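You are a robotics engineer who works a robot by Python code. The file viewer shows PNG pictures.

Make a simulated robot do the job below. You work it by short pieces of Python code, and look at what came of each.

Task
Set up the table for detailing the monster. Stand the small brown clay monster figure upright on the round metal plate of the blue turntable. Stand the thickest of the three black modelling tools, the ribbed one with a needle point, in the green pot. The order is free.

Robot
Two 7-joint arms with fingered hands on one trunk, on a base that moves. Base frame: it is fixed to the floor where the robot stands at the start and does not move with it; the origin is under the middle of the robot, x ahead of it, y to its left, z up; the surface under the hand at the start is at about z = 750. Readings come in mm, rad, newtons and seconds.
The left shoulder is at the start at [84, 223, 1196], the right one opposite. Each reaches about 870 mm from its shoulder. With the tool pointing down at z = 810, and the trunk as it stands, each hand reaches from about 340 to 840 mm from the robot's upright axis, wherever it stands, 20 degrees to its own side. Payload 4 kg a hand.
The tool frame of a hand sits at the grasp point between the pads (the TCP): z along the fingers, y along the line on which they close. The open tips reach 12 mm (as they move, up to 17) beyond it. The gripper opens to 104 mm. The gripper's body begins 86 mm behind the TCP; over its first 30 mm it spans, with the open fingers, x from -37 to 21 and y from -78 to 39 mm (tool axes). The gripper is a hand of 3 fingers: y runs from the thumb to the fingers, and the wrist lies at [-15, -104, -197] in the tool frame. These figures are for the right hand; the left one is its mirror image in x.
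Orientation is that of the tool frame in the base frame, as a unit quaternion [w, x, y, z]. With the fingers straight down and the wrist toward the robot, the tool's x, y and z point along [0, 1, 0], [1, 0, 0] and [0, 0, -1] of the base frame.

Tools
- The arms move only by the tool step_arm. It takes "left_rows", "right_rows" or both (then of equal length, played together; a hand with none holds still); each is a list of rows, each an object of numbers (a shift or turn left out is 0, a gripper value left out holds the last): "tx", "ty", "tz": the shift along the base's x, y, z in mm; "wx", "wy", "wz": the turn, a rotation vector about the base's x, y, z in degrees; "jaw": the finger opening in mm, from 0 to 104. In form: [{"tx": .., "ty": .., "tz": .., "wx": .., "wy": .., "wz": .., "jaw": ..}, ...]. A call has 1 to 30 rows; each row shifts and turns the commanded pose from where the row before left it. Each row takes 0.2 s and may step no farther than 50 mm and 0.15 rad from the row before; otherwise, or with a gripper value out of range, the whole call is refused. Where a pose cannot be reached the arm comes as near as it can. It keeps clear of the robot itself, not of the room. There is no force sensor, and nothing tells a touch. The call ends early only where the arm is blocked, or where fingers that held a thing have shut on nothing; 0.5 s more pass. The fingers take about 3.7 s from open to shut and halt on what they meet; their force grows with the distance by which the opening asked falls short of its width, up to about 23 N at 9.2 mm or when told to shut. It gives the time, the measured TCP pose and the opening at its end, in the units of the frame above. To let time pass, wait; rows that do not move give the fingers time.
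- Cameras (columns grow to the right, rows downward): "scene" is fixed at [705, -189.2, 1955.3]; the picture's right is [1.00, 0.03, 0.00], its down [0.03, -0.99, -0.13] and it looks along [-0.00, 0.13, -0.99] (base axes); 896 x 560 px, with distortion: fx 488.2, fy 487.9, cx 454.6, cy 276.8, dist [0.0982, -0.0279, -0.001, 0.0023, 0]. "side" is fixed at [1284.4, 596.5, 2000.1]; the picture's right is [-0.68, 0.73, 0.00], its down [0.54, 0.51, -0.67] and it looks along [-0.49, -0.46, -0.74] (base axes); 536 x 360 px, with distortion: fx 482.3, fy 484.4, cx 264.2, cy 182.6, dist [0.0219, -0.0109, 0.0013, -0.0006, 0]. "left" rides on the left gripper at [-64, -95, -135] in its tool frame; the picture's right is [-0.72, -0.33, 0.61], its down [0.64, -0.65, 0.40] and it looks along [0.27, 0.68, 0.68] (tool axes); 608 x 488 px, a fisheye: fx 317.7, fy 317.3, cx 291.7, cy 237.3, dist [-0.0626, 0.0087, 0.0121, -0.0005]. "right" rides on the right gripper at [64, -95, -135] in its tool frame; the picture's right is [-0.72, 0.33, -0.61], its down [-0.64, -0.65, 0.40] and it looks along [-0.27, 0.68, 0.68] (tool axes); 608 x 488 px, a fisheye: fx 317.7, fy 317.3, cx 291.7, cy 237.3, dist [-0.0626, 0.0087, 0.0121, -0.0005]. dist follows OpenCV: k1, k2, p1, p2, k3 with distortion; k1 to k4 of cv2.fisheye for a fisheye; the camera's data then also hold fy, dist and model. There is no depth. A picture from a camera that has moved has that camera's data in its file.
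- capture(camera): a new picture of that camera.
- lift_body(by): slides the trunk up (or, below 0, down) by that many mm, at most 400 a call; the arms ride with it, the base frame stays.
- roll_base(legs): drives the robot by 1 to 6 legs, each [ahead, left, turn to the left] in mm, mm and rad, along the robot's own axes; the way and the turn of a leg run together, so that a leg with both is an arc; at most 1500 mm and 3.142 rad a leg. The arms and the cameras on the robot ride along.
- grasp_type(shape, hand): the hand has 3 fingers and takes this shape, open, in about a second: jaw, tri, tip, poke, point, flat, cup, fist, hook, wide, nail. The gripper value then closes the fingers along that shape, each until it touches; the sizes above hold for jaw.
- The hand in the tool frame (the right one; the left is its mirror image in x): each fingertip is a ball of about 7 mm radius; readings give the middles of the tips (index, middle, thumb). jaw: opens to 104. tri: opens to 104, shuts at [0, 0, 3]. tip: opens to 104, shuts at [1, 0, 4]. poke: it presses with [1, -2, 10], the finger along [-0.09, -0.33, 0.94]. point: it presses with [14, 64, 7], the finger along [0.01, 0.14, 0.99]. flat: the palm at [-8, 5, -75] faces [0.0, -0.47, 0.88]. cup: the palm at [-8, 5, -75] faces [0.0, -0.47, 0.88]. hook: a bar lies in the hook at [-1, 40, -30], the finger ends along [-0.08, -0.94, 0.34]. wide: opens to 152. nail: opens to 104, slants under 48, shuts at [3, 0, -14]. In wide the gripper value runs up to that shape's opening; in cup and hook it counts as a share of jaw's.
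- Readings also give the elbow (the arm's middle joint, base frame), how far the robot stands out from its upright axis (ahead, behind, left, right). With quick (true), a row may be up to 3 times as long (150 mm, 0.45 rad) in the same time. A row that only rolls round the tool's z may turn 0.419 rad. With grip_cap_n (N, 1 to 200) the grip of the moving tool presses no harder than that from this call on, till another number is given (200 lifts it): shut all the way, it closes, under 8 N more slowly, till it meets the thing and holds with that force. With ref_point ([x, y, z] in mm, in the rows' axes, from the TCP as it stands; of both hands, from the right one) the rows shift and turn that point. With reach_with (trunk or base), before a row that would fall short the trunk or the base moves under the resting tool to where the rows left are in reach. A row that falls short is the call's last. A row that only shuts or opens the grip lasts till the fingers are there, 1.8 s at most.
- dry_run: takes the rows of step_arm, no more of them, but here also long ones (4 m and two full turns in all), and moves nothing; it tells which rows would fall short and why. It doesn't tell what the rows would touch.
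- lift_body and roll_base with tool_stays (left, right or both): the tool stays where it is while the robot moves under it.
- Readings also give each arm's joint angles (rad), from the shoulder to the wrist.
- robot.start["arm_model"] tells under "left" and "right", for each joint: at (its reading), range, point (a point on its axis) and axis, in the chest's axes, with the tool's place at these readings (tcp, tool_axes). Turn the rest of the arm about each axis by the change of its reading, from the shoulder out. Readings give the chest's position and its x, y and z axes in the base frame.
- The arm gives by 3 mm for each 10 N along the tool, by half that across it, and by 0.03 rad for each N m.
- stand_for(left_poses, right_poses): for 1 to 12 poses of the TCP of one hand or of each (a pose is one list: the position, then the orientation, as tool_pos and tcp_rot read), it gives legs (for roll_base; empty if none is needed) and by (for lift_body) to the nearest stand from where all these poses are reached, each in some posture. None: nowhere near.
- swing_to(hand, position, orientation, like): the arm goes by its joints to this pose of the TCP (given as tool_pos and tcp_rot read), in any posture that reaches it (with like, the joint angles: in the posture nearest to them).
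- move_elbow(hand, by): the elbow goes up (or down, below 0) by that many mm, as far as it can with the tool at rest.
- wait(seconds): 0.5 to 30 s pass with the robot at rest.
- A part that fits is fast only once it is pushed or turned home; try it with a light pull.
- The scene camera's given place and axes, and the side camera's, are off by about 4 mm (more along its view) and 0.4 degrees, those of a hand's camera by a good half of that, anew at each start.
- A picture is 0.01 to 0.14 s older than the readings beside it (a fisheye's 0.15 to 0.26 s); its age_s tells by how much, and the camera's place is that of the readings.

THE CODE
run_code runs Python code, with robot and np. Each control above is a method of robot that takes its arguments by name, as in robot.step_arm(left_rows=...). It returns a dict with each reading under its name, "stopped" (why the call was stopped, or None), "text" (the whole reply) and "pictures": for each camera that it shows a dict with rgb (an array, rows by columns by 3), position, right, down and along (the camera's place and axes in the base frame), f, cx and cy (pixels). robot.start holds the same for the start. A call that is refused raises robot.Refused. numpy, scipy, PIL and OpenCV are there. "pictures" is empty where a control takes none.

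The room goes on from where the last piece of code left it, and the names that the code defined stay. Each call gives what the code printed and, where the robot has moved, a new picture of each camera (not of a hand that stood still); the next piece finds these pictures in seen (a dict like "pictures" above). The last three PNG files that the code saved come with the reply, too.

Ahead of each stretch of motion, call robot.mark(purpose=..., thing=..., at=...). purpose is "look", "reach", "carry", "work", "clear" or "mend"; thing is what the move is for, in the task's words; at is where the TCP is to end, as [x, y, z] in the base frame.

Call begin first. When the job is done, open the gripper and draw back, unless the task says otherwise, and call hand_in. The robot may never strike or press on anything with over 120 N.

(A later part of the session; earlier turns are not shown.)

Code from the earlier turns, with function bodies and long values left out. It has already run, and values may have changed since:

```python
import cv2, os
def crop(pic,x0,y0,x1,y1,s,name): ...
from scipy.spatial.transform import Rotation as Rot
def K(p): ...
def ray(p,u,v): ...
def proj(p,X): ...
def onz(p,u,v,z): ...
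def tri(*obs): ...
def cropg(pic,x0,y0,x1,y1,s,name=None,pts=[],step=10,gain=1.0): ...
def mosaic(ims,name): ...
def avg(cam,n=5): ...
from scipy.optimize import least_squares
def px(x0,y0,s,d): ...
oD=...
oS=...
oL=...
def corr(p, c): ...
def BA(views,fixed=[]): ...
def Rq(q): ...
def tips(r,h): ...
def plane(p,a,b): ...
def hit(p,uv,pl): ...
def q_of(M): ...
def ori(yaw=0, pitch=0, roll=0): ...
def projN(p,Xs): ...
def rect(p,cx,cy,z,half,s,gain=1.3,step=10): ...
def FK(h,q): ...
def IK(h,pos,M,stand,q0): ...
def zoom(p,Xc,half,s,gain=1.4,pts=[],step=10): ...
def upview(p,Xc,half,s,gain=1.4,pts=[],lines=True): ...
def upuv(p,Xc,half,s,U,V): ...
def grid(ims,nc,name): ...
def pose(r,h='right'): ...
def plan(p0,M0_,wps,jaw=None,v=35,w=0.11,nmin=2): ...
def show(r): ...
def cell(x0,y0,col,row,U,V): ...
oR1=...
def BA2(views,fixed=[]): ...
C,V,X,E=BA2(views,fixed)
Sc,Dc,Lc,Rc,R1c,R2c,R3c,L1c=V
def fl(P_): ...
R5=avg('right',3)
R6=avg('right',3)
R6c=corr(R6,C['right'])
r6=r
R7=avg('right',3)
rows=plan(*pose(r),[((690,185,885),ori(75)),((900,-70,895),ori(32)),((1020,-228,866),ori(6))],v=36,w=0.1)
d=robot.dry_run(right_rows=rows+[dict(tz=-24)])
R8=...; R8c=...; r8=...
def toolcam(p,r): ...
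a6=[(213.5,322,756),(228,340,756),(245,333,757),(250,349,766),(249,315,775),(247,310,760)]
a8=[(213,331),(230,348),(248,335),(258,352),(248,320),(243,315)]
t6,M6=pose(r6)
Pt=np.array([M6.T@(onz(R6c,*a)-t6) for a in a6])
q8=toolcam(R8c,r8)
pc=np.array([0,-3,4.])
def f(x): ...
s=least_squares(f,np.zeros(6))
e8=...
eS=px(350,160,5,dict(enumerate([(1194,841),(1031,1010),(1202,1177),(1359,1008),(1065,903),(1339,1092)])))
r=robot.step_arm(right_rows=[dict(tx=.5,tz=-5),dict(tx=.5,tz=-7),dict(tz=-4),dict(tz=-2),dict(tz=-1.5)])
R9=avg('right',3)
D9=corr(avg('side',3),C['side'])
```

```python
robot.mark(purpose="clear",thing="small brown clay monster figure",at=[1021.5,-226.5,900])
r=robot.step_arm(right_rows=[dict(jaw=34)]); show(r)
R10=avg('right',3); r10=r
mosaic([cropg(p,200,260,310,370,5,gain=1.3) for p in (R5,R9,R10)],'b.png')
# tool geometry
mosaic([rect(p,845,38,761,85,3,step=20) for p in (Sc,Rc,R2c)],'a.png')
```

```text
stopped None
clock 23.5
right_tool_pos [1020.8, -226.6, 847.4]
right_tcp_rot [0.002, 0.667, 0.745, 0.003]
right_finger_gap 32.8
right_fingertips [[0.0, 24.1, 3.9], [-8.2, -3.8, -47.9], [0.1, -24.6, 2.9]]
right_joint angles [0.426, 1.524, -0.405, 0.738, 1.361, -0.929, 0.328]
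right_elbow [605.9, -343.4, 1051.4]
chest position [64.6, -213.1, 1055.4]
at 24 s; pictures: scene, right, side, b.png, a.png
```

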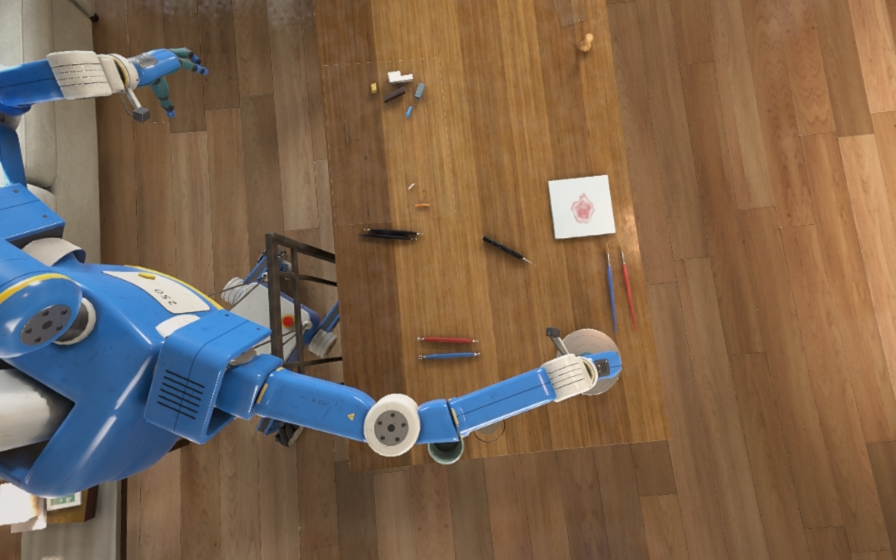

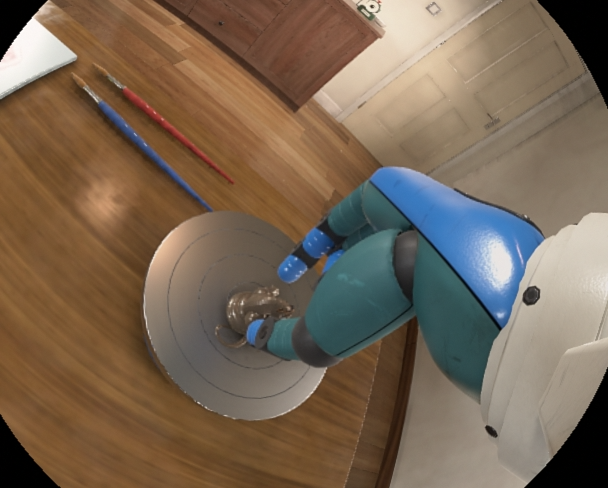

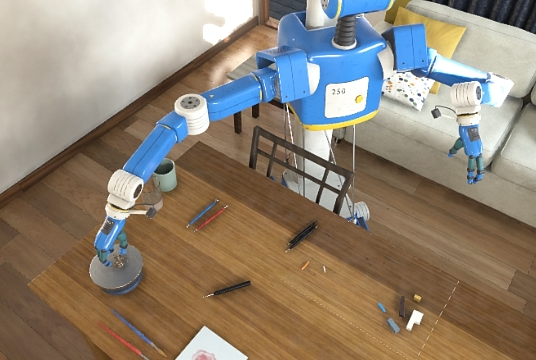

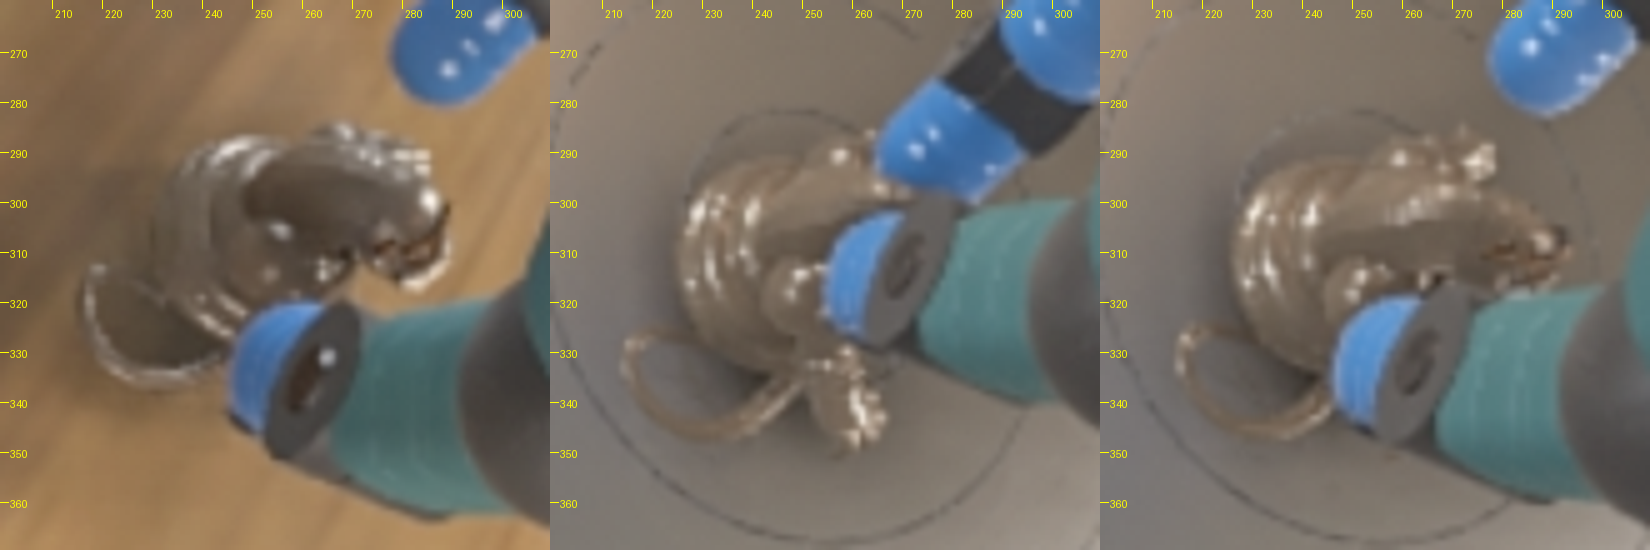

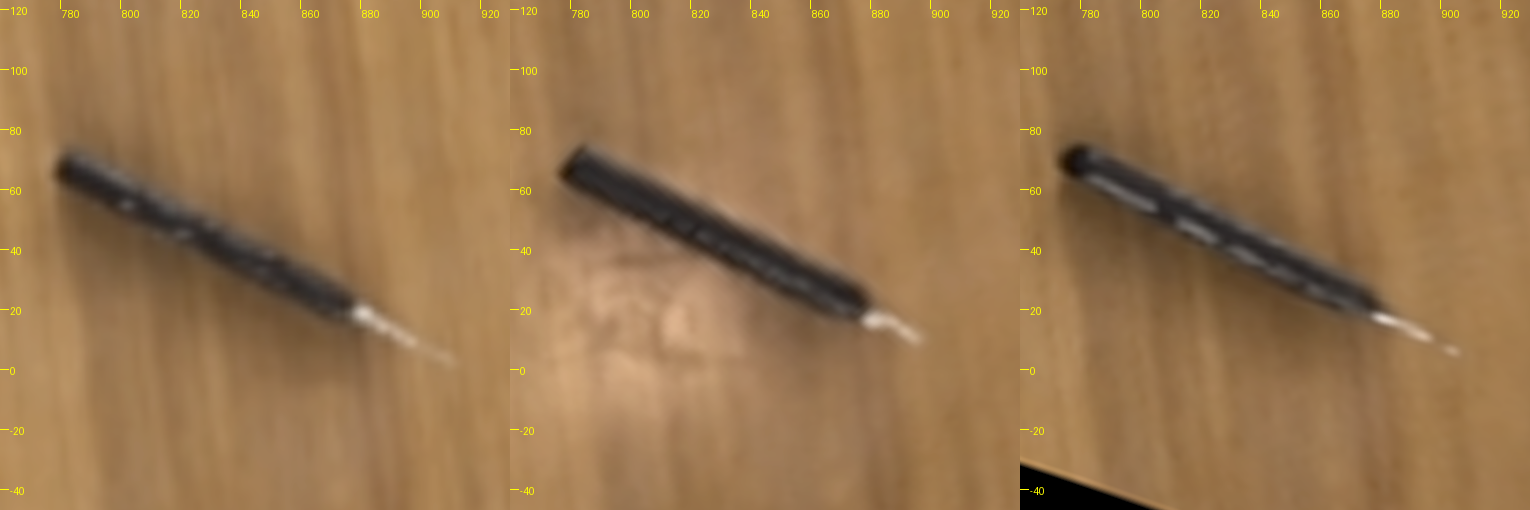

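```python
butt=np.array([779,69,761.]); u=np.array([np.cos(np.radians(-26.6)),np.sin(np.radians(-26.6)),0]); gt=butt+25*u
p0,Mn=pose(r)
robot.mark(purpose="clear",thing="small brown clay monster figure",at=[float(p0[0]),float(p0[1]),887])
r=robot.step_arm(right_rows=[dict(tz=6),dict(tz=14),dict(tz=20)])
robot.mark(purpose="reach",thing="thickest black modelling tool, ribbed with a needle point",at=[float(gt[0]),float(gt[1]),765])
r=robot.grasp_type(shape='jaw',hand='right'); show(r)
R11=avg('right',2); R11c=corr(R11,C['right'])
rows=plan(*pose(r),[((890,-50,880),ori(42)),((gt[0],gt[1],805),ori(63.4))],jaw=36,v=38,w=0.11)
d=robot.dry_run(right_rows=rows); print(len(rows),d['text'])
r=robot.step_arm(right_rows=rows); show(r)
R12=avg('right',3); R12c=corr(R12,C['right']); r12=r
mosaic([rect(R12c,835,42,761,85,5,step=20),upview(R11c,(1022,-227,828),40,8)],'a.png')
```

```text
stopped None
clock 25.6
right_tool_pos [1020.9, -227.2, 886.8]
right_tcp_rot [0.0, 0.666, 0.746, 0.0]
right_finger_gap 101.7
right_fingertips [[5.4, 56.4, 4.1], [-11.8, 55.8, 5.1], [0.5, -58.0, 1.7]]
right_joint angles [0.508, 1.553, -0.398, 0.712, 1.347, -1.016, 0.288]
right_elbow [609.5, -338.5, 1066.5]
chest position [64.7, -213.1, 1055.4]
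12 every row is in reach
right fingertips at the last pose, as now bent (base frame): [[823.0, 110.0, 801.0], [838.0, 102.0, 800.0], [776.0, 6.0, 802.0]]
stopped None
clock 29.3
right_tool_pos [802.8, 57.7, 803.3]
right_tcp_rot [-0.001, 0.234, 0.972, 0.003]
right_finger_gap 37.8
right_fingertips [[6.6, 24.8, 3.8], [-10.8, 25.1, 3.1], [-0.9, -25.8, 3.1]]
right_joint angles [0.431, 1.388, -0.412, 1.452, 1.398, -0.906, 0.052]
right_elbow [608.0, -323.8, 1009.9]
chest position [64.9, -213.4, 1054.8]
at 29 s; pictures: scene, right, side, a.png
```

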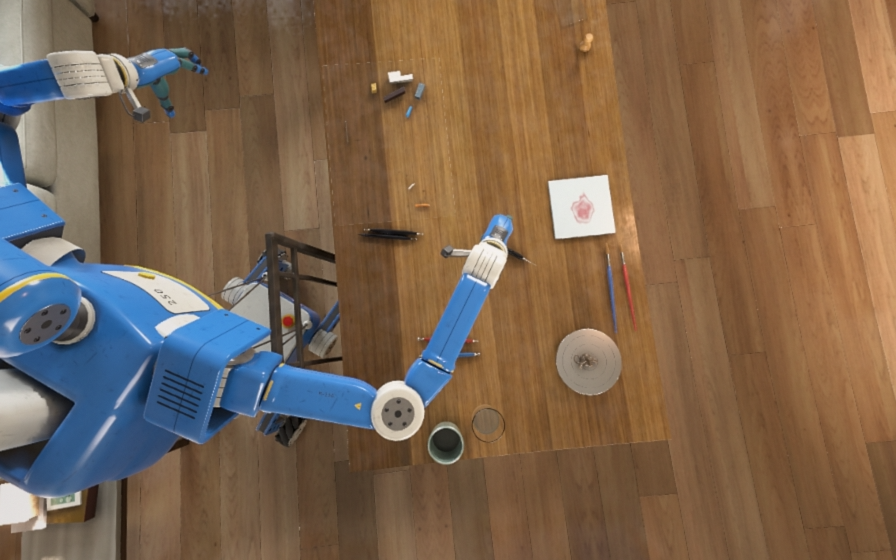

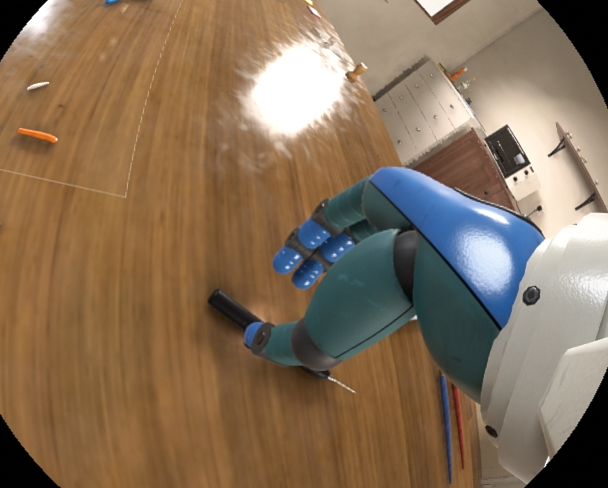

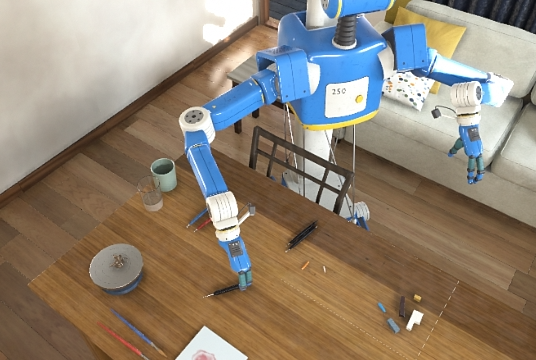

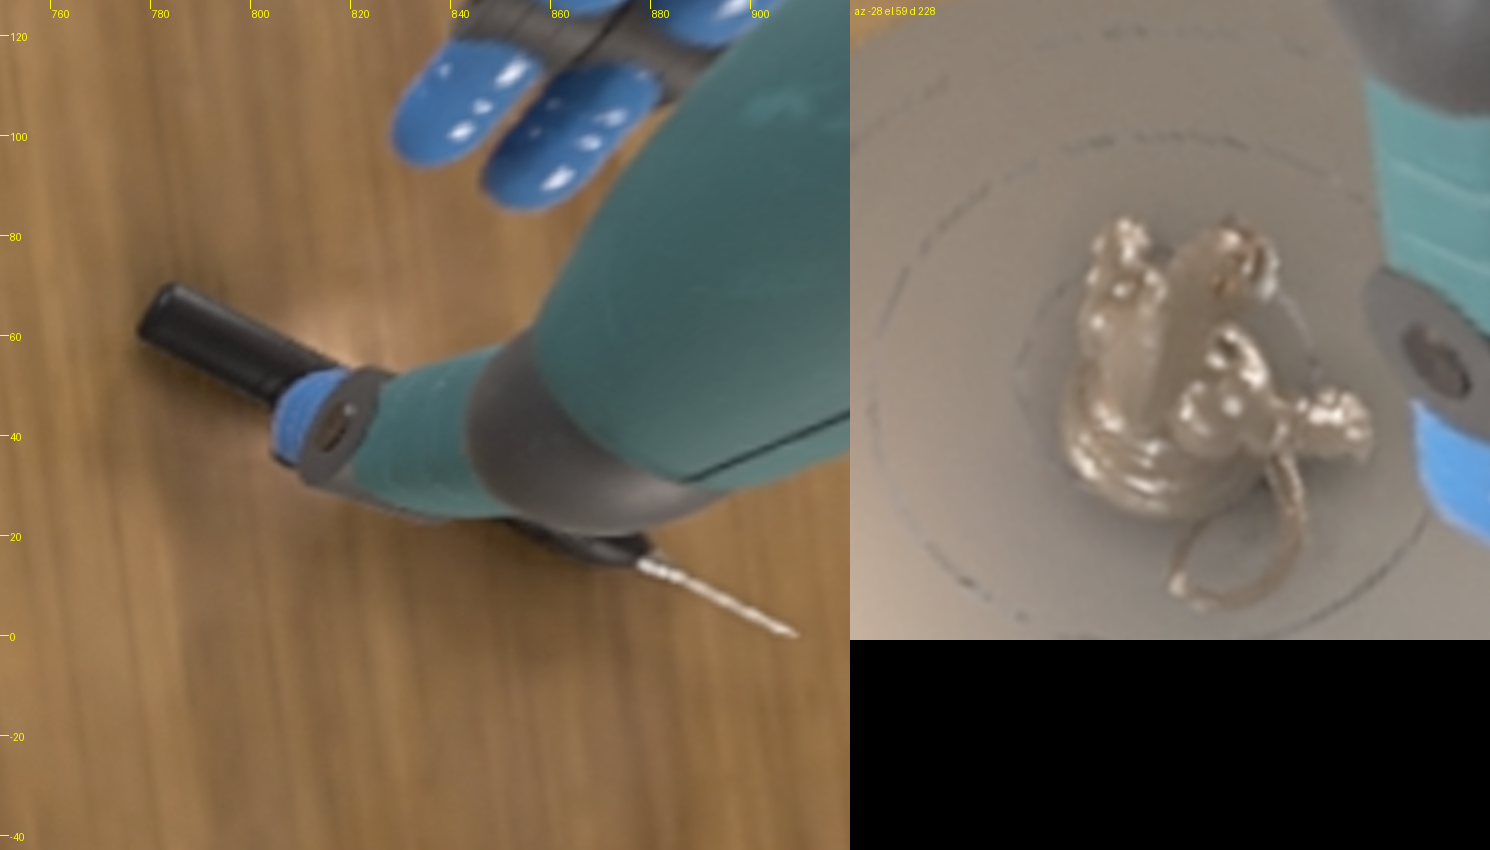

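```python
ub=proj(R12c,(781.3,65.8,761)); ut=proj(R12c,(909.6,0,761)); un=proj(R12c,(878,15.8,761))
print(tri((R12c,*ub),(Sc,*oS['butt']),(R1c,*oR1['butt']),(Lc,*oL['butt']),(Dc,*oD['butt'])))
print(tri((R12c,*un),(Sc,*oS['neck']),(R1c,*oR1['neck']),(Lc,*oL['neck']),(Dc,*oD['neck'])))
print(tri((R12c,38,134.5),(Sc,*oS['o']),(R1c,*oR1['o']),(Lc,*oL['o'])),X['o'])
print(tri((R12c,38,85.5),(Sc,*oS['w']),(R1c,*oR1['w']),(Lc,*oL['w'])),X['w'])
# pot rim
eP=px(410,310,4,dict(enumerate([(71,540),(216,540),(145,619),(93,595),(196,595),(145,466)])))
Q=np.array([onz(Sc,*uv,845)[:2] for uv in eP.values()]); print(least_squares(lambda x:np.linalg.norm(Q-x[:2],axis=1)-x[2],[700,-411,40]).x)
stand=(64.5,-213.4,60.8,-134)
q=np.array(r['right_joint angles'])
for yaw in (-40,-20,0,20):
    for z in (1000,875):
        qq,e,el,w=IK('right',(700,-411,z),ori(yaw,0,70),stand,q); print(yaw,z,qq,round(e,1),el,w)
```

```text
(array([780.7,  68.5, 759.6]), [2.4, 1.2, 0.5, 0.9, 1.0])
(array([877.4,  18. , 762.9]), [2.5, 1.3, 0.2, 1.0, 1.0])
(array([625.2, 148.2, 754.1]), [1.5, 2.1, 0.2, 1.1]) [623.84 148.05 758.14]
(array([595.7, 197.6, 752.8]), [1.3, 1.9, 0.7, 0.8]) [594.71 197.2  756.49]
[ 700.25 -414.5    39.41]
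-40 1000 [-0.37  0.3   1.76  2.35  1.05 -1.39  1.15] 0.0 [ 332.86 -433.1   783.09] [ 497.51 -489.8  1053.23]
-40 875 [-0.65  0.    1.37  2.26  1.1  -0.82  1.  ] 0.0 [ 208.02 -442.24  796.94] [ 497.51 -489.8   928.23]
-20 1000 [-0.8   0.38  1.58  2.08  1.64 -1.07  0.88] 0.0 [ 276.31 -531.57  866.15] [ 536.67 -554.3  1053.23]
-20 875 [-0.94  0.24  1.21  1.99  1.82 -0.73  0.5 ] 0.0 [ 220.4  -531.02  875.94] [ 536.66 -554.3   928.23]
0 1000 [-0.8   0.55  1.56  1.78  1.98 -1.29  0.53] 0.0 [ 323.18 -546.69  891.62] [ 595.52 -601.52 1053.23]
0 875 [-0.84  0.42  1.28  1.69  2.07 -1.13  0.19] 0.0 [ 285.12 -537.85  874.42] [ 595.52 -601.51  928.23]
20 1000 [-0.75  0.76  1.52  1.46  2.15 -1.6   0.3 ] 0.0 [ 387.53 -544.62  916.78] [ 666.98 -625.76 1053.23]
20 875 [-0.77  0.65  1.25  1.37  2.21 -1.48 -0.03] 0.0 [ 358.38 -542.01  895.84] [ 666.98 -625.76  928.23]
at 29 s; pictures: none, as the robot has not moved
```

```python
robot.mark(purpose="reach",thing="thickest black modelling tool, ribbed with a needle point",at=[803,57,763])
r=robot.step_arm(right_rows=[dict(tz=-8),dict(tx=.5,ty=-.5,tz=-14),dict(tz=-10),dict(tz=-6),dict(tz=-3)]); show(r)
R13=avg('right',3); R13c=corr(R13,C['right']); r13=r
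print(tips(r,'right'))
mosaic([rect(R13c,835,42,758.3,85,4,step=20),cropg(R13c,210,230,350,370,5,pts=tips(r,'right'),gain=1.3)],'a.png')
# plane sweep for the table height between the two hand pictures
def gray(p,cx,cy,z): 
    a=np.array(rect(p,cx,cy,z,50,2,step=10000).convert('L'),np.float32); return cv2.GaussianBlur(a,(0,0),1.2)-cv2.GaussianBlur(a,(0,0),8)
for c in [(710,60),(770,-40),(800,180)]:
    print(c,[(z,np.round(cv2.phaseCorrelate(gray(R12c,*c,z),gray(R13c,*c,z))[0],1).tolist()) for z in (746,752,758)])
```

```text
stopped None
clock 30.7
right_tool_pos [802.6, 57.4, 763.1]
right_tcp_rot [0.0, 0.234, 0.972, 0.002]
right_finger_gap 37.8
right_fingertips [[6.6, 24.8, 3.8], [-10.8, 25.1, 3.1], [-0.9, -25.8, 3.1]]
right_joint angles [0.408, 1.347, -0.464, 1.424, 1.372, -0.829, 0.045]
right_elbow [604.5, -323.8, 998.0]
chest position [63.7, -213.1, 1055.4]
[array([808.01,  82.5 , 759.4 ]), array([823.64,  74.85, 760.09]), array([791.66,  34.03, 759.9 ])]
(710, 60) [(746, [0.9, -0.2]), (752, [1.1, 0.0]), (758, [0.5, 0.0])]
(770, -40) [(746, [0.5, -0.0]), (752, [0.3, 0.1]), (758, [-0.2, 0.0])]
(800, 180) [(746, [0.4, -0.3]), (752, [-0.1, 0.4]), (758, [-1.0, 2.1])]
at 31 s; pictures: scene, right, side, a.png
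```

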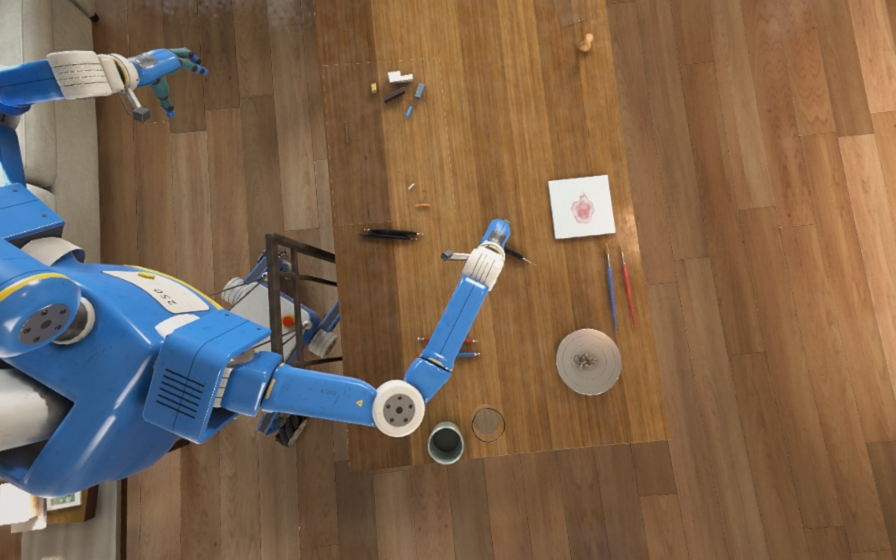

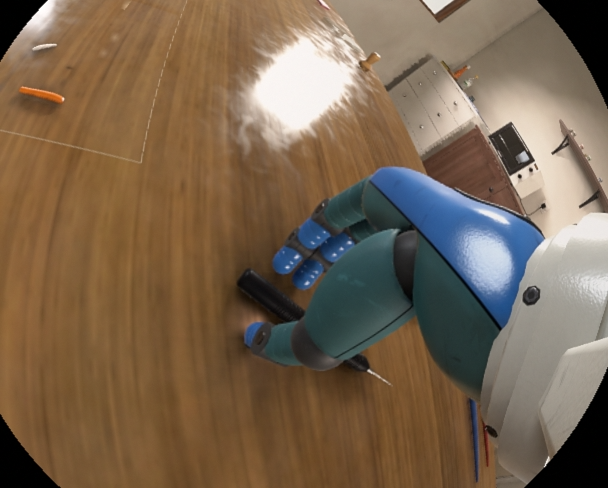

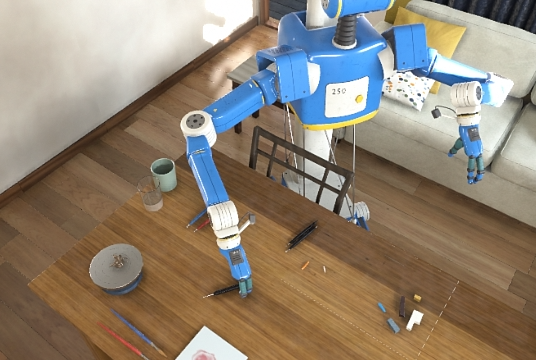

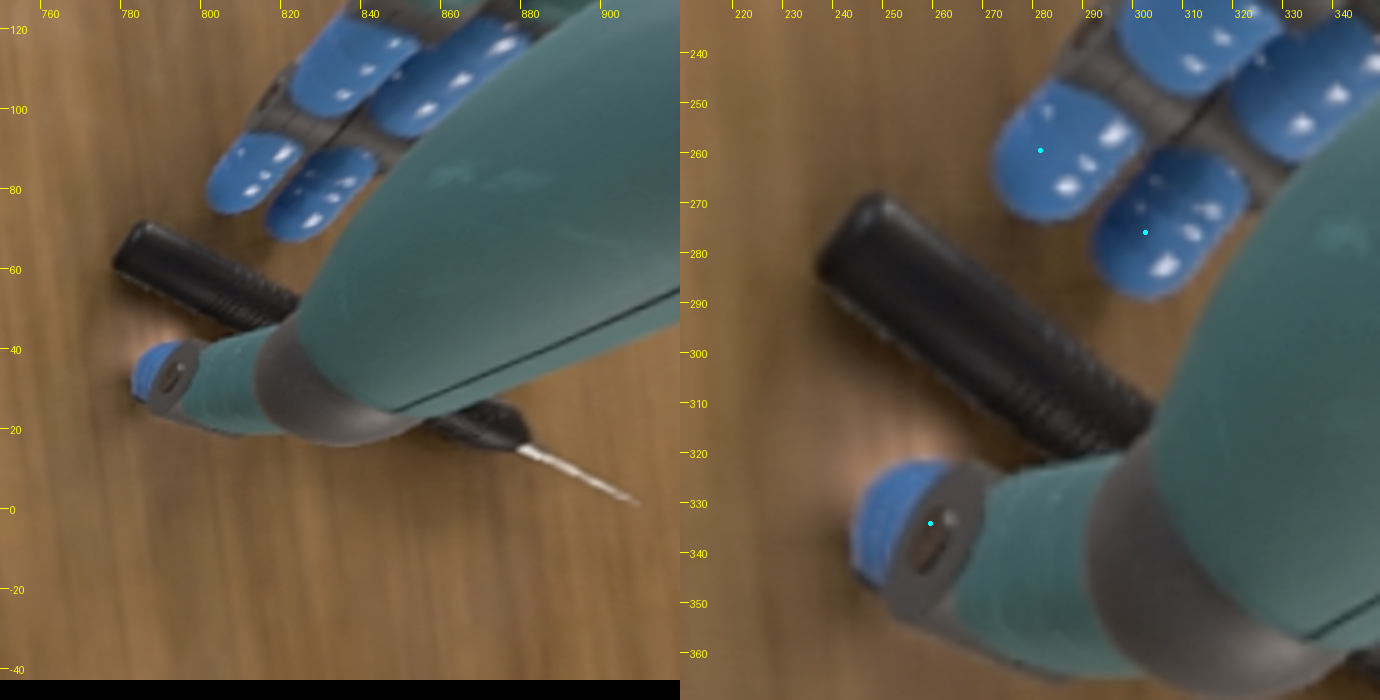

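```python
robot.mark(purpose="reach",thing="thickest black modelling tool, ribbed with a needle point",at=[802.6,57.4,761.5])
r=robot.step_arm(right_rows=[dict(tz=-1.5),dict(jaw=0)],grip_cap_n=9); show(r)
R14=avg('right',3); R14c=corr(R14,C['right']); r14=r
print(tips(r,'right'))
mosaic([cropg(R13c,210,230,410,400,4,gain=1.3,step=20),cropg(R14c,210,230,410,400,4,pts=tips(r,'right'),gain=1.3,step=20)],'a.png')
```

```text
stopped None
clock 32.9
right_tool_pos [802.3, 57.0, 763.3]
right_tcp_rot [0.0, 0.234, 0.972, 0.002]
right_finger_gap 8.7
right_fingertips [[5.8, 9.0, 4.1], [-11.6, 10.5, 2.7], [0.3, -12.9, 3.2]]
right_joint angles [0.41, 1.344, -0.464, 1.421, 1.37, -0.827, 0.044]
right_elbow [606.5, -319.9, 993.7]
chest position [63.3, -213.4, 1055.4]
[array([801.24,  67.67, 759.24]), array([817.41,  61.08, 760.63]), array([796.17,  45.66, 760.05])]
at 33 s; pictures: scene, right, side, a.png
```

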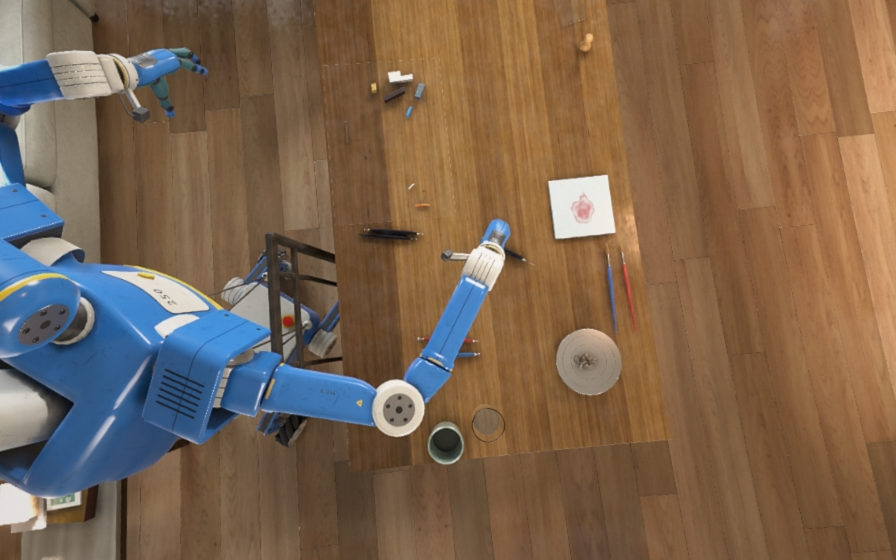

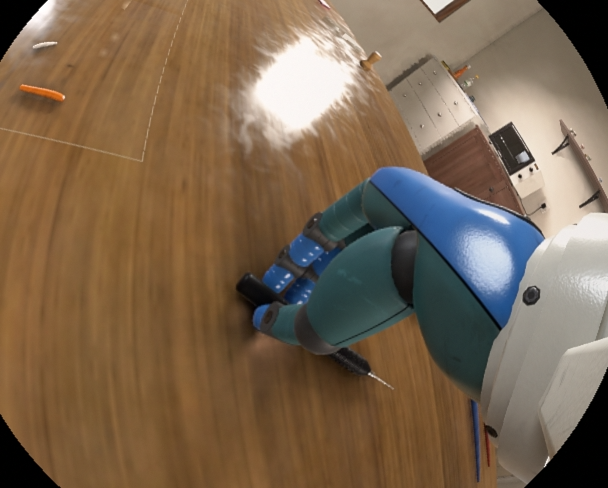

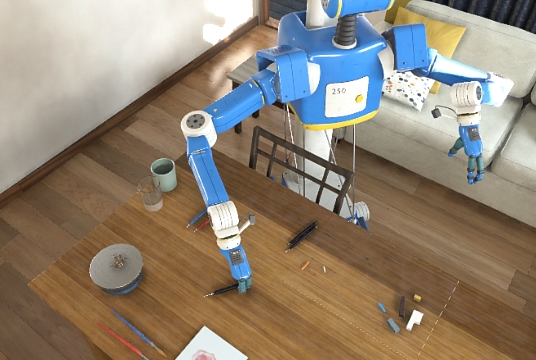

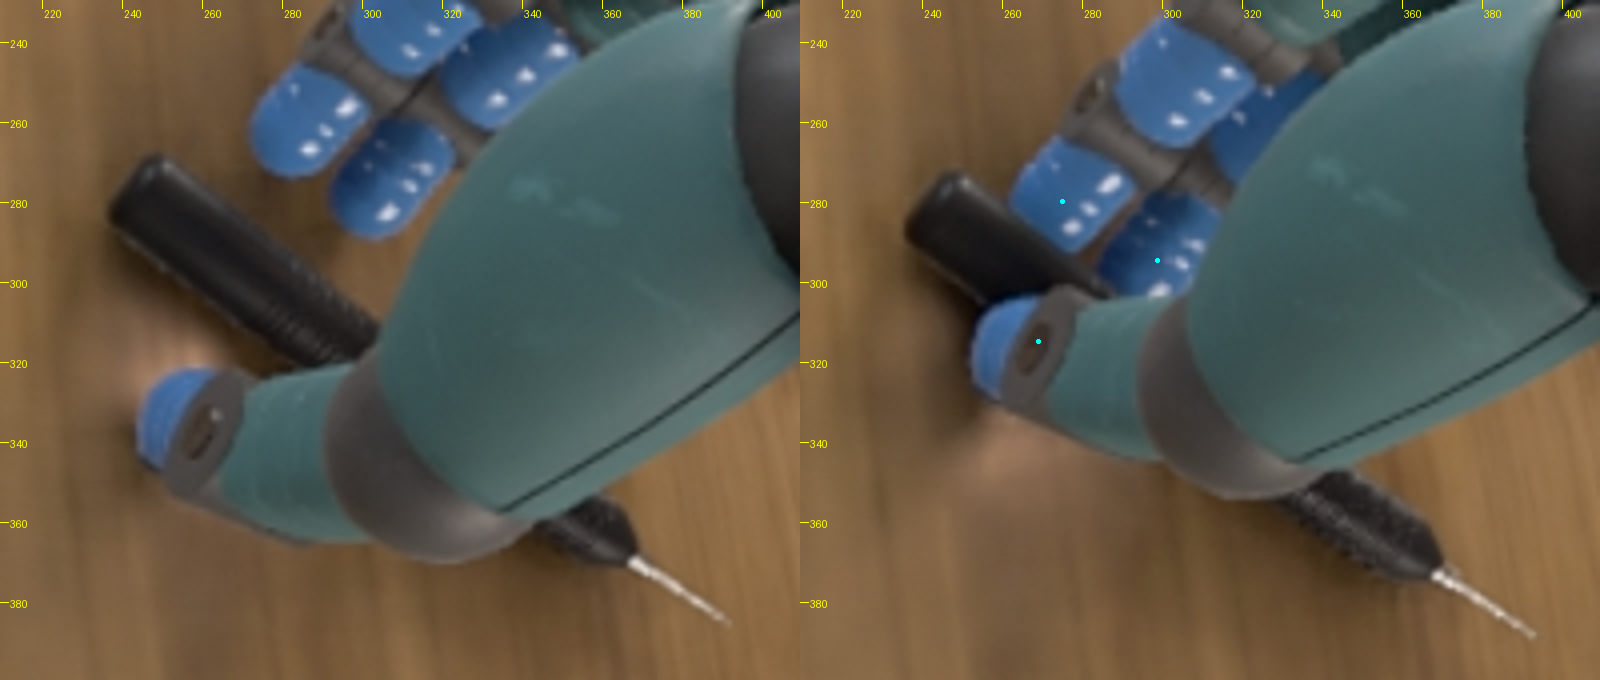

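```python
robot.mark(purpose="carry",thing="thickest black modelling tool, ribbed with a needle point",at=[702,-402,876])
r=robot.step_arm(right_rows=[dict(tz=5),dict(tz=8),dict(tz=8),dict(tz=8)]); show(r)
R15=avg('right',3); R15c=corr(R15,C['right']); r15=r
mosaic([cropg(R14c,210,230,410,400,4,gain=1.3,step=20),cropg(R15c,210,230,410,400,4,pts=tips(r,'right'),gain=1.3,step=20)],'a.png')
```

```text
stopped None
clock 34.2
right_tool_pos [802.7, 58.2, 790.9]
right_tcp_rot [0.0, 0.234, 0.972, 0.002]
right_finger_gap 8.4
right_fingertips [[4.3, 8.4, 3.8], [-11.6, 10.5, 2.7], [0.3, -12.9, 3.2]]
right_joint angles [0.426, 1.384, -0.44, 1.45, 1.396, -0.873, 0.058]
right_elbow [608.7, -325.2, 1012.9]
chest position [63.7, -213.1, 1055.4]
at 34 s; pictures: scene, right, side, a.png
```

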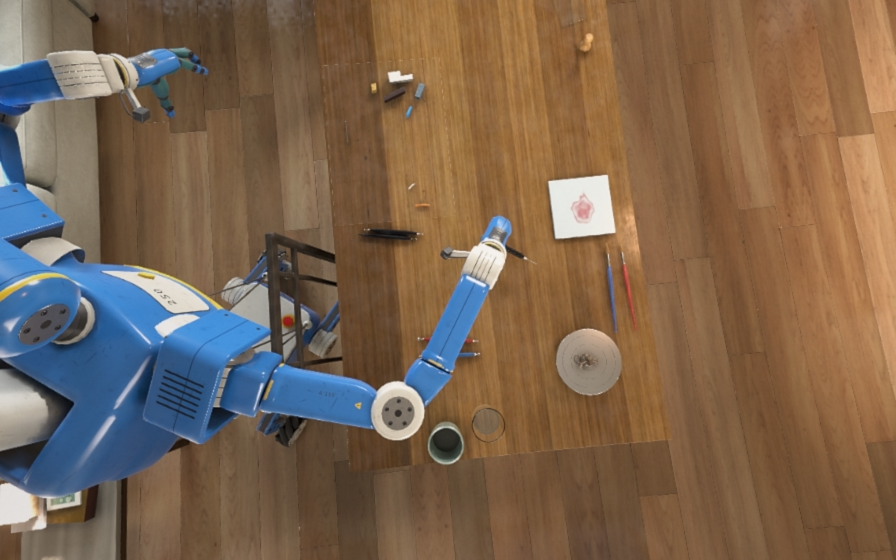

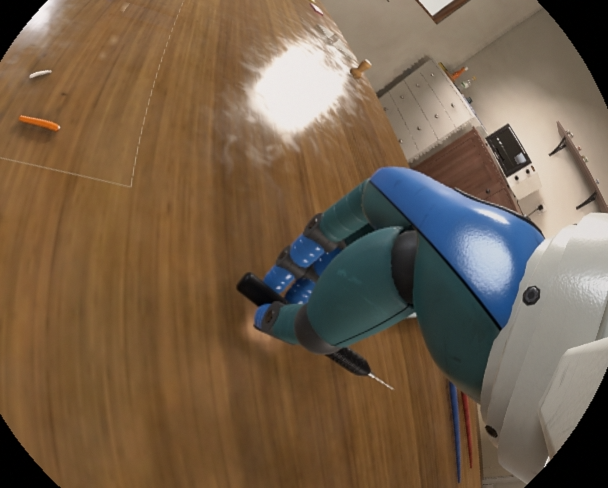

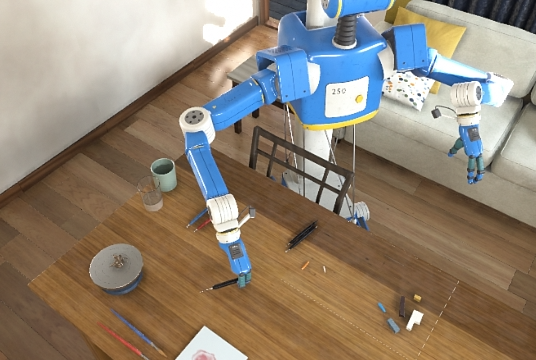

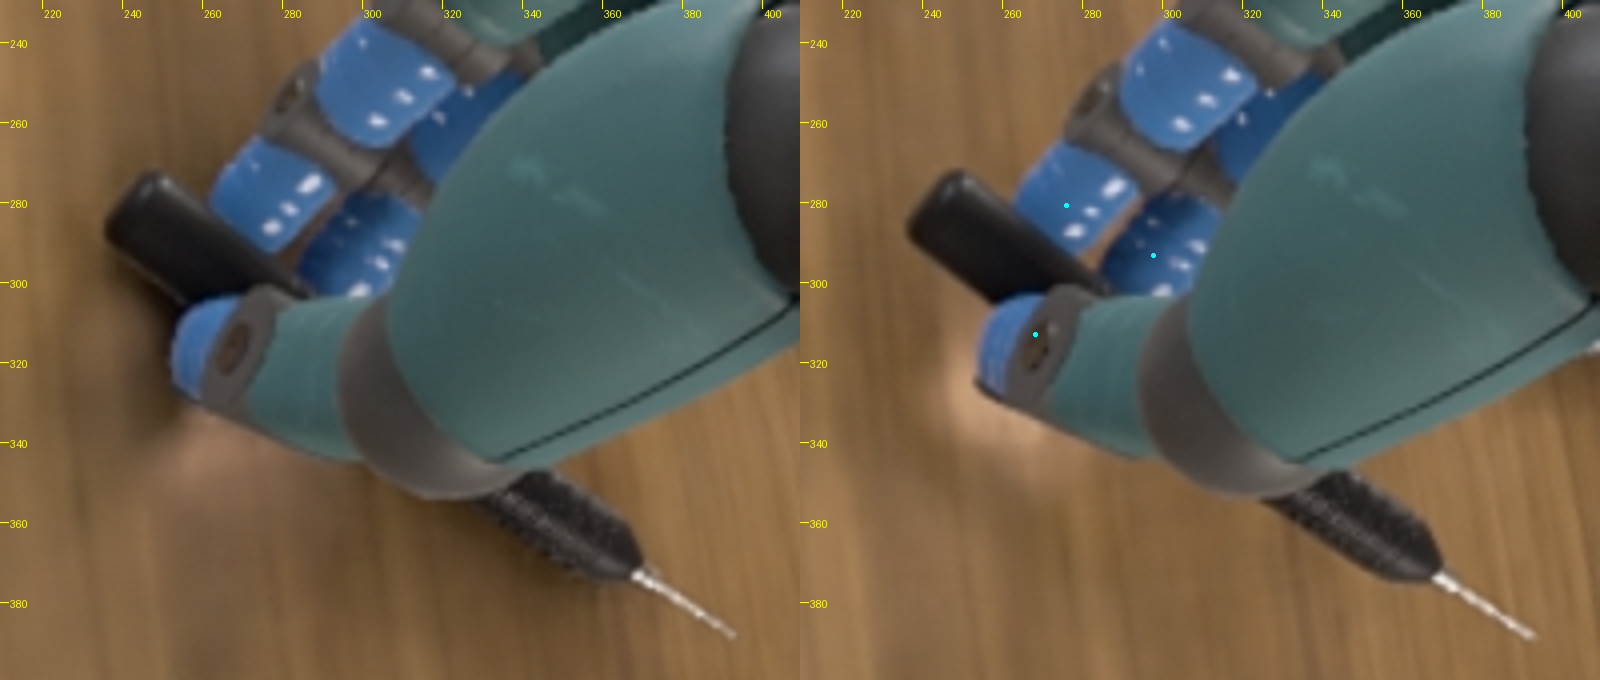

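```python
q15=toolcam(R15c,r15)
tipT=hit(q15,(392.5,388),(np.array([0,0,5.]),np.array([0,0,1.]))); buttT=hit(q15,(242,279),(np.array([0,0,5.]),np.array([0,0,1.]))); print(tipT,buttT)
Mp=ori(0,0,70)
hov=np.array([700,-420,868])-Mp@tipT; print(hov)
p0,Mn=pose(r)
rows=plan(p0,Mn,[((790,-40,900),ori(50,0,20)),((728,-260,1000),ori(15,0,58)),(hov,Mp)],v=36,w=0.1)
p,M=p0.copy(),Mn.copy()
for w in rows:
    p+=[w['tx'],w['ty'],w['tz']]; M=Rot.from_rotvec(np.radians([w['wx'],w['wy'],w['wz']])).as_matrix()@M; print(p.round(),(p+M@tipT).round(),(p+M@[-15,-104,-197]).round())
d=robot.dry_run(right_rows=rows+[dict(ty=-18,tz=-112)]); print(d['text'])
if d['text'].startswith('every row'):
    robot.mark(purpose="carry",thing="thickest black modelling tool, ribbed with a needle point",at=[702,-402,876])
    r=robot.step_arm(right_rows=rows); show(r)
    R16=avg('right',3); R16c=corr(R16,C['right']); r16=r
    t,M=pose(r); tipW=t+M@tipT; print(tipW)
    ring=lambda c,rad:[np.array(c)+[rad*np.cos(a),rad*np.sin(a),0] for a in np.arange(0,6.28,.3)]
    zoom(R16c,(700,-414,820),90,6,gain=1.3,pts=ring((700,-414.5,845),39.4)+[tipW],step=20).save('a.png')
    mosaic([zoom(corr(avg('side',2),C['side']),(700,-414,880),45,8,pts=[tipW]),zoom(corr(avg('scene',2),C['scene']),(700,-414,880),45,8,pts=[tipW])],'b.png')
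```

```text
[-121.84   -4.03    5.  ] [22.42 -4.68  5.  ]
[ 704.03 -383.03  984.21]
[802.  50. 801.] [907. -11. 793.] [771. -52. 997.]
[800.  33. 824.] [903. -31. 808.] [ 775.  -75. 1017.]
[798.  10. 852.] [895. -58. 826.] [ 780. -105. 1042.]
[794. -12. 877.] [886. -85. 841.] [ 783. -135. 1063.]
[791. -36. 897.] [ 876. -111.  852.] [ 785. -166. 1078.]
[786. -59. 913.] [ 865. -136.  860.] [ 781. -199. 1086.]
[781. -81. 929.] [ 852. -160.  868.] [ 773. -231. 1093.]
[ 775. -103.  944.] [ 839. -182.  876.] [ 763. -263. 1099.]
[ 768. -125.  958.] [ 824. -204.  883.] [ 752. -293. 1104.]
[ 761. -148.  971.] [ 809. -225.  889.] [ 739. -323. 1107.]
[ 753. -171.  981.] [ 793. -245.  893.] [ 725. -353. 1108.]
[ 746. -195.  990.] [ 777. -266.  896.] [ 711. -382. 1107.]
[ 738. -220.  996.] [ 762. -287.  897.] [ 695. -412. 1103.]
[ 731. -247. 1000.] [ 747. -309.  896.] [ 680. -442. 1096.]
[ 724. -276. 1000.] [ 733. -332.  892.] [ 662. -472. 1086.]
[ 718. -308.  997.] [ 722. -359.  886.] [ 642. -504. 1072.]
[ 711. -343.  992.] [ 711. -387.  879.] [ 622. -537. 1057.]
[ 706. -370.  987.] [ 704. -410.  872.] [ 607. -562. 1044.]
[ 704. -383.  984.] [ 700. -420.  868.] [ 600. -573. 1037.]
every row is in reach
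right fingertips at the last pose, as now bent (base frame): [[713.0, -396.0, 875.0], [714.0, -403.0, 861.0], [691.0, -399.0, 871.0]]
stopped None
clock 38.7
right_tool_pos [702.9, -385.7, 983.4]
right_tcp_rot [-0.405, 0.578, 0.581, 0.405]
right_finger_gap 8.0
right_fingertips [[4.3, 8.4, 3.8], [-11.8, 10.9, 3.6], [-1.0, -12.5, 3.4]]
right_joint angles [-0.845, 0.527, 1.464, 1.841, 2.007, -1.168, 0.515]
right_elbow [310.5, -551.7, 891.7]
chest position [63.1, -214.3, 1053.6]
[ 699.28 -422.9   867.25]
at 39 s; pictures: scene, right, side, a.png, b.png
```

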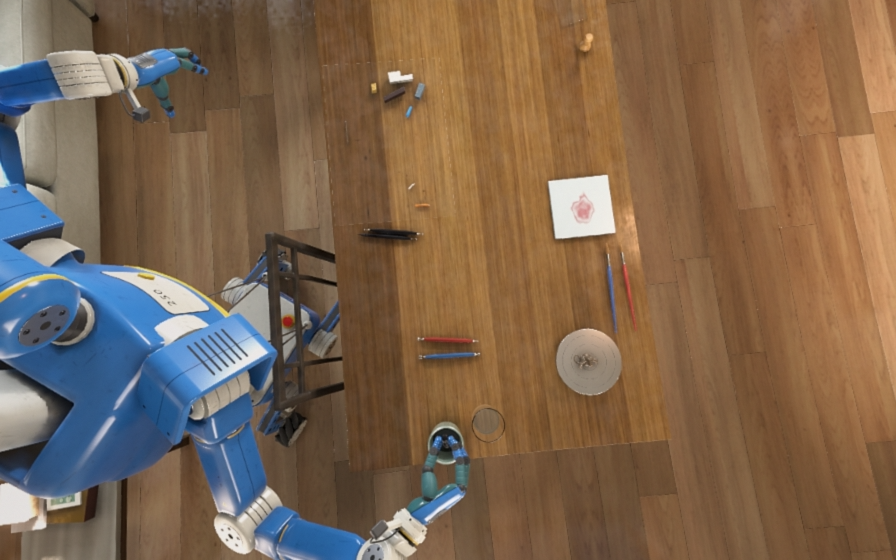

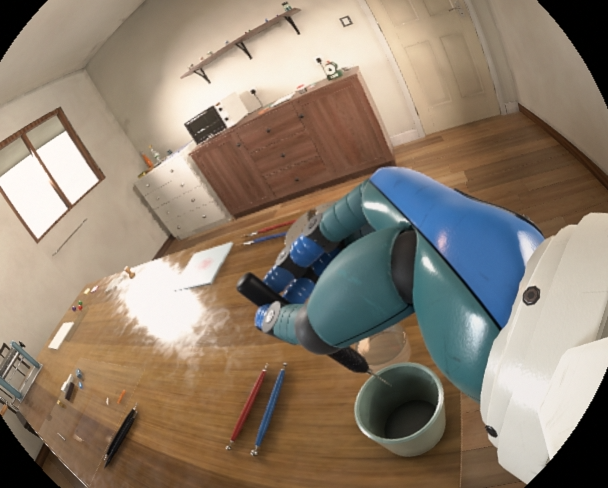

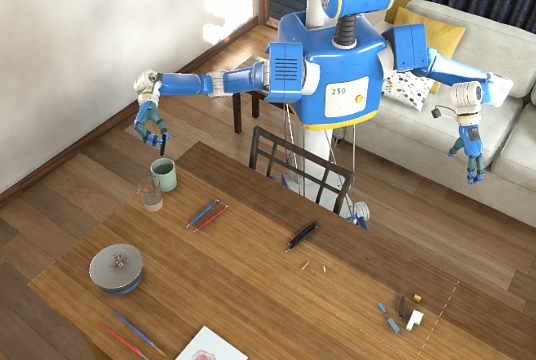

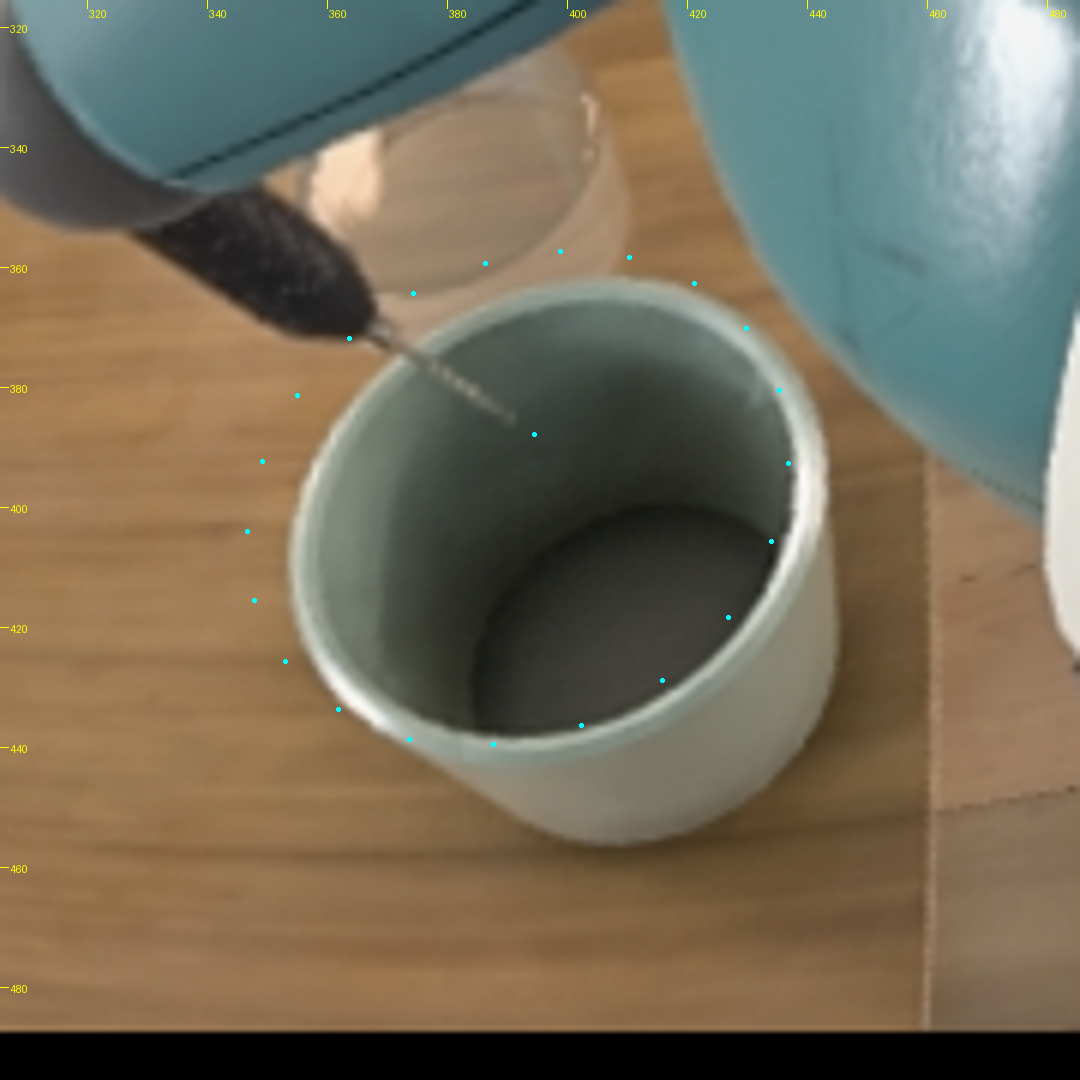

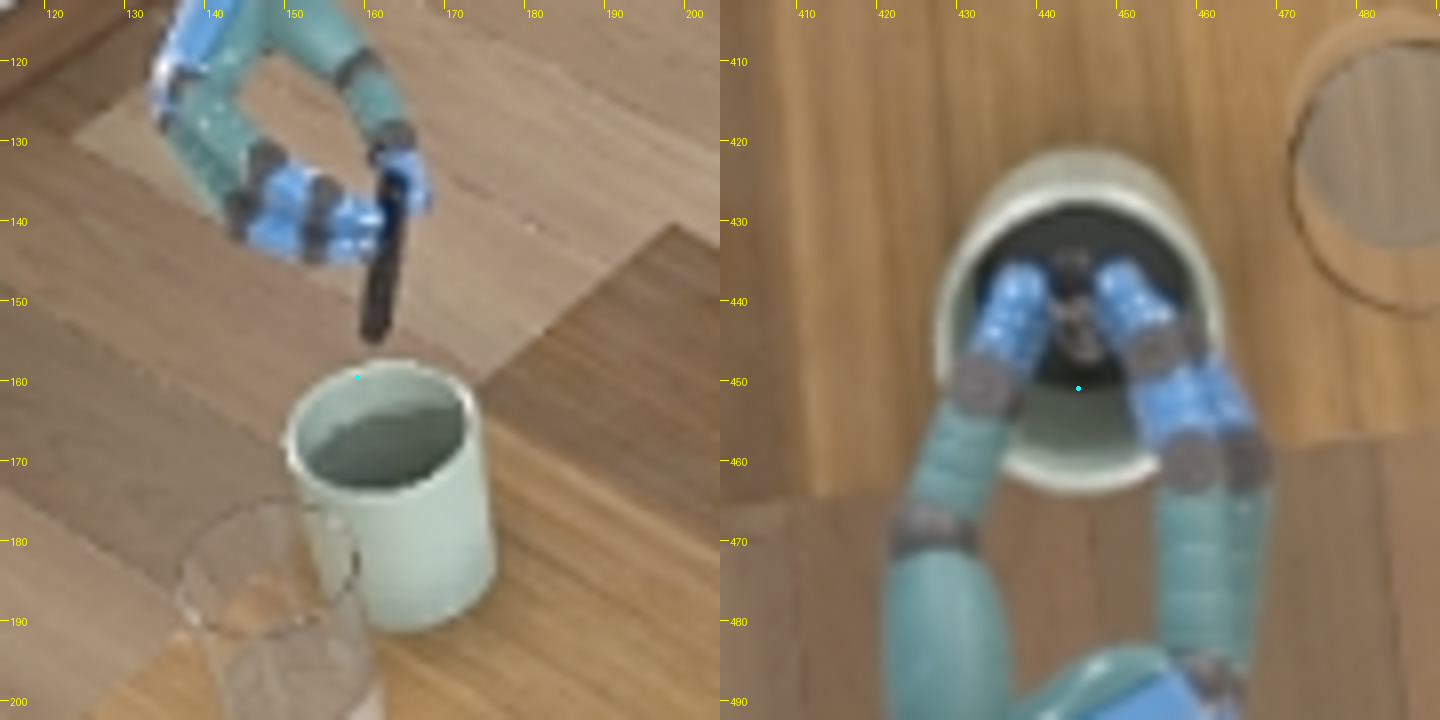

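```python
u0,v0=proj(R16c,(700,-414,820)).round().astype(int)-90
rimo=px(u0,v0,6,dict(enumerate([(289,565),(320,445),(400,355),(500,296),(612,277),(720,300),(795,370),(826,470),(320,680)])))
rimi=px(u0,v0,6,dict(enumerate([(796,480),(760,590),(660,692),(520,738),(420,724)])))
flo=px(u0,v0,6,dict(enumerate([(475,720),(472,670),(510,585),(580,525),(665,502),(730,515),(770,540)])))
bas=px(u0,v0,6,dict(enumerate([(550,830),(620,845),(720,815),(800,740),(835,660)])))
def fitc(p,e,z):
    Q=np.array([onz(p,*uv,z)[:2] for uv in e.values()]); s2=least_squares(lambda x:np.linalg.norm(Q-x[:2],axis=1)-x[2],[700,-414,38]); return s2.x
for z in (836,839,842,845): print(z,fitc(R16c,rimo,z),fitc(R16c,rimi,z),fitc(Sc,eP,z))
for z in (750,754,758,762,766,772): print(z,fitc(R16c,flo,z),fitc(R16c,bas,z))
for k,uv in dict(bn=(254.5,453.5),bf=(285.5,364),rn=(228.5,446.5),rf=(266.5,366)).items(): print(k,proj(R16c,X[k]),onz(R16c,*uv,757.5),X[k])
q16=toolcam(R16c,r16); print(hit(q16,(u0+516/6-.5,v0+421/6-.5),(np.array([0,0,5.]),np.array([0,0,1.]))))
print(R16['position'],seen['right']['position'],t+M@[64,-95,-135])
cropg(R16c,215,265,400,470,5,'a.png',pts=[X[k] for k in('bn','bf','rn','rf')],gain=1.2)
```

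```text
836 [ 699.48 -418.59   40.05] [ 701.45 -416.6    37.34] [ 700.2  -416.32   39.72]
839 [ 698.37 -419.44   39.58] [ 700.32 -417.48   36.89] [ 700.22 -415.71   39.62]
842 [ 697.26 -420.3    39.1 ] [ 699.18 -418.36   36.45] [ 700.23 -415.11   39.51]
845 [ 696.15 -421.15   38.63] [ 698.05 -419.24   36.01] [ 700.25 -414.5    39.41]
750 [ 701.97 -416.93   31.66] [ 700.12 -418.22   35.54]
754 [ 700.83 -417.8    31.29] [ 699.   -419.08   35.12]
758 [ 699.7  -418.68   30.92] [ 697.89 -419.93   34.7 ]
762 [ 698.57 -419.55   30.55] [ 696.78 -420.79   34.28]
766 [ 697.43 -420.42   30.17] [ 695.66 -421.65   33.86]
772 [ 695.73 -421.73   29.61] [ 694.   -422.93   33.23]
bn [249.14 450.54] [ 631.44 -236.55  757.5 ] [ 632.74 -229.76  761.27]
bf [280.57 362.46] [ 772.77 -225.61  757.5 ] [ 773.14 -218.52  760.4 ]
rn [224.4 445.6] [ 628.34 -191.85  757.5 ] [ 627.24 -186.42  759.66]
rf [262.82 363.18] [ 766.18 -194.05  757.5 ] [ 768.9  -187.66  760.32]
[-117.26   -3.84    5.  ]
[ 608.2 -489.6 1090.1] [ 608.2 -489.6 1090.1] [ 608.01 -490.81 1089.67]
at 39 s; pictures: a.png
```

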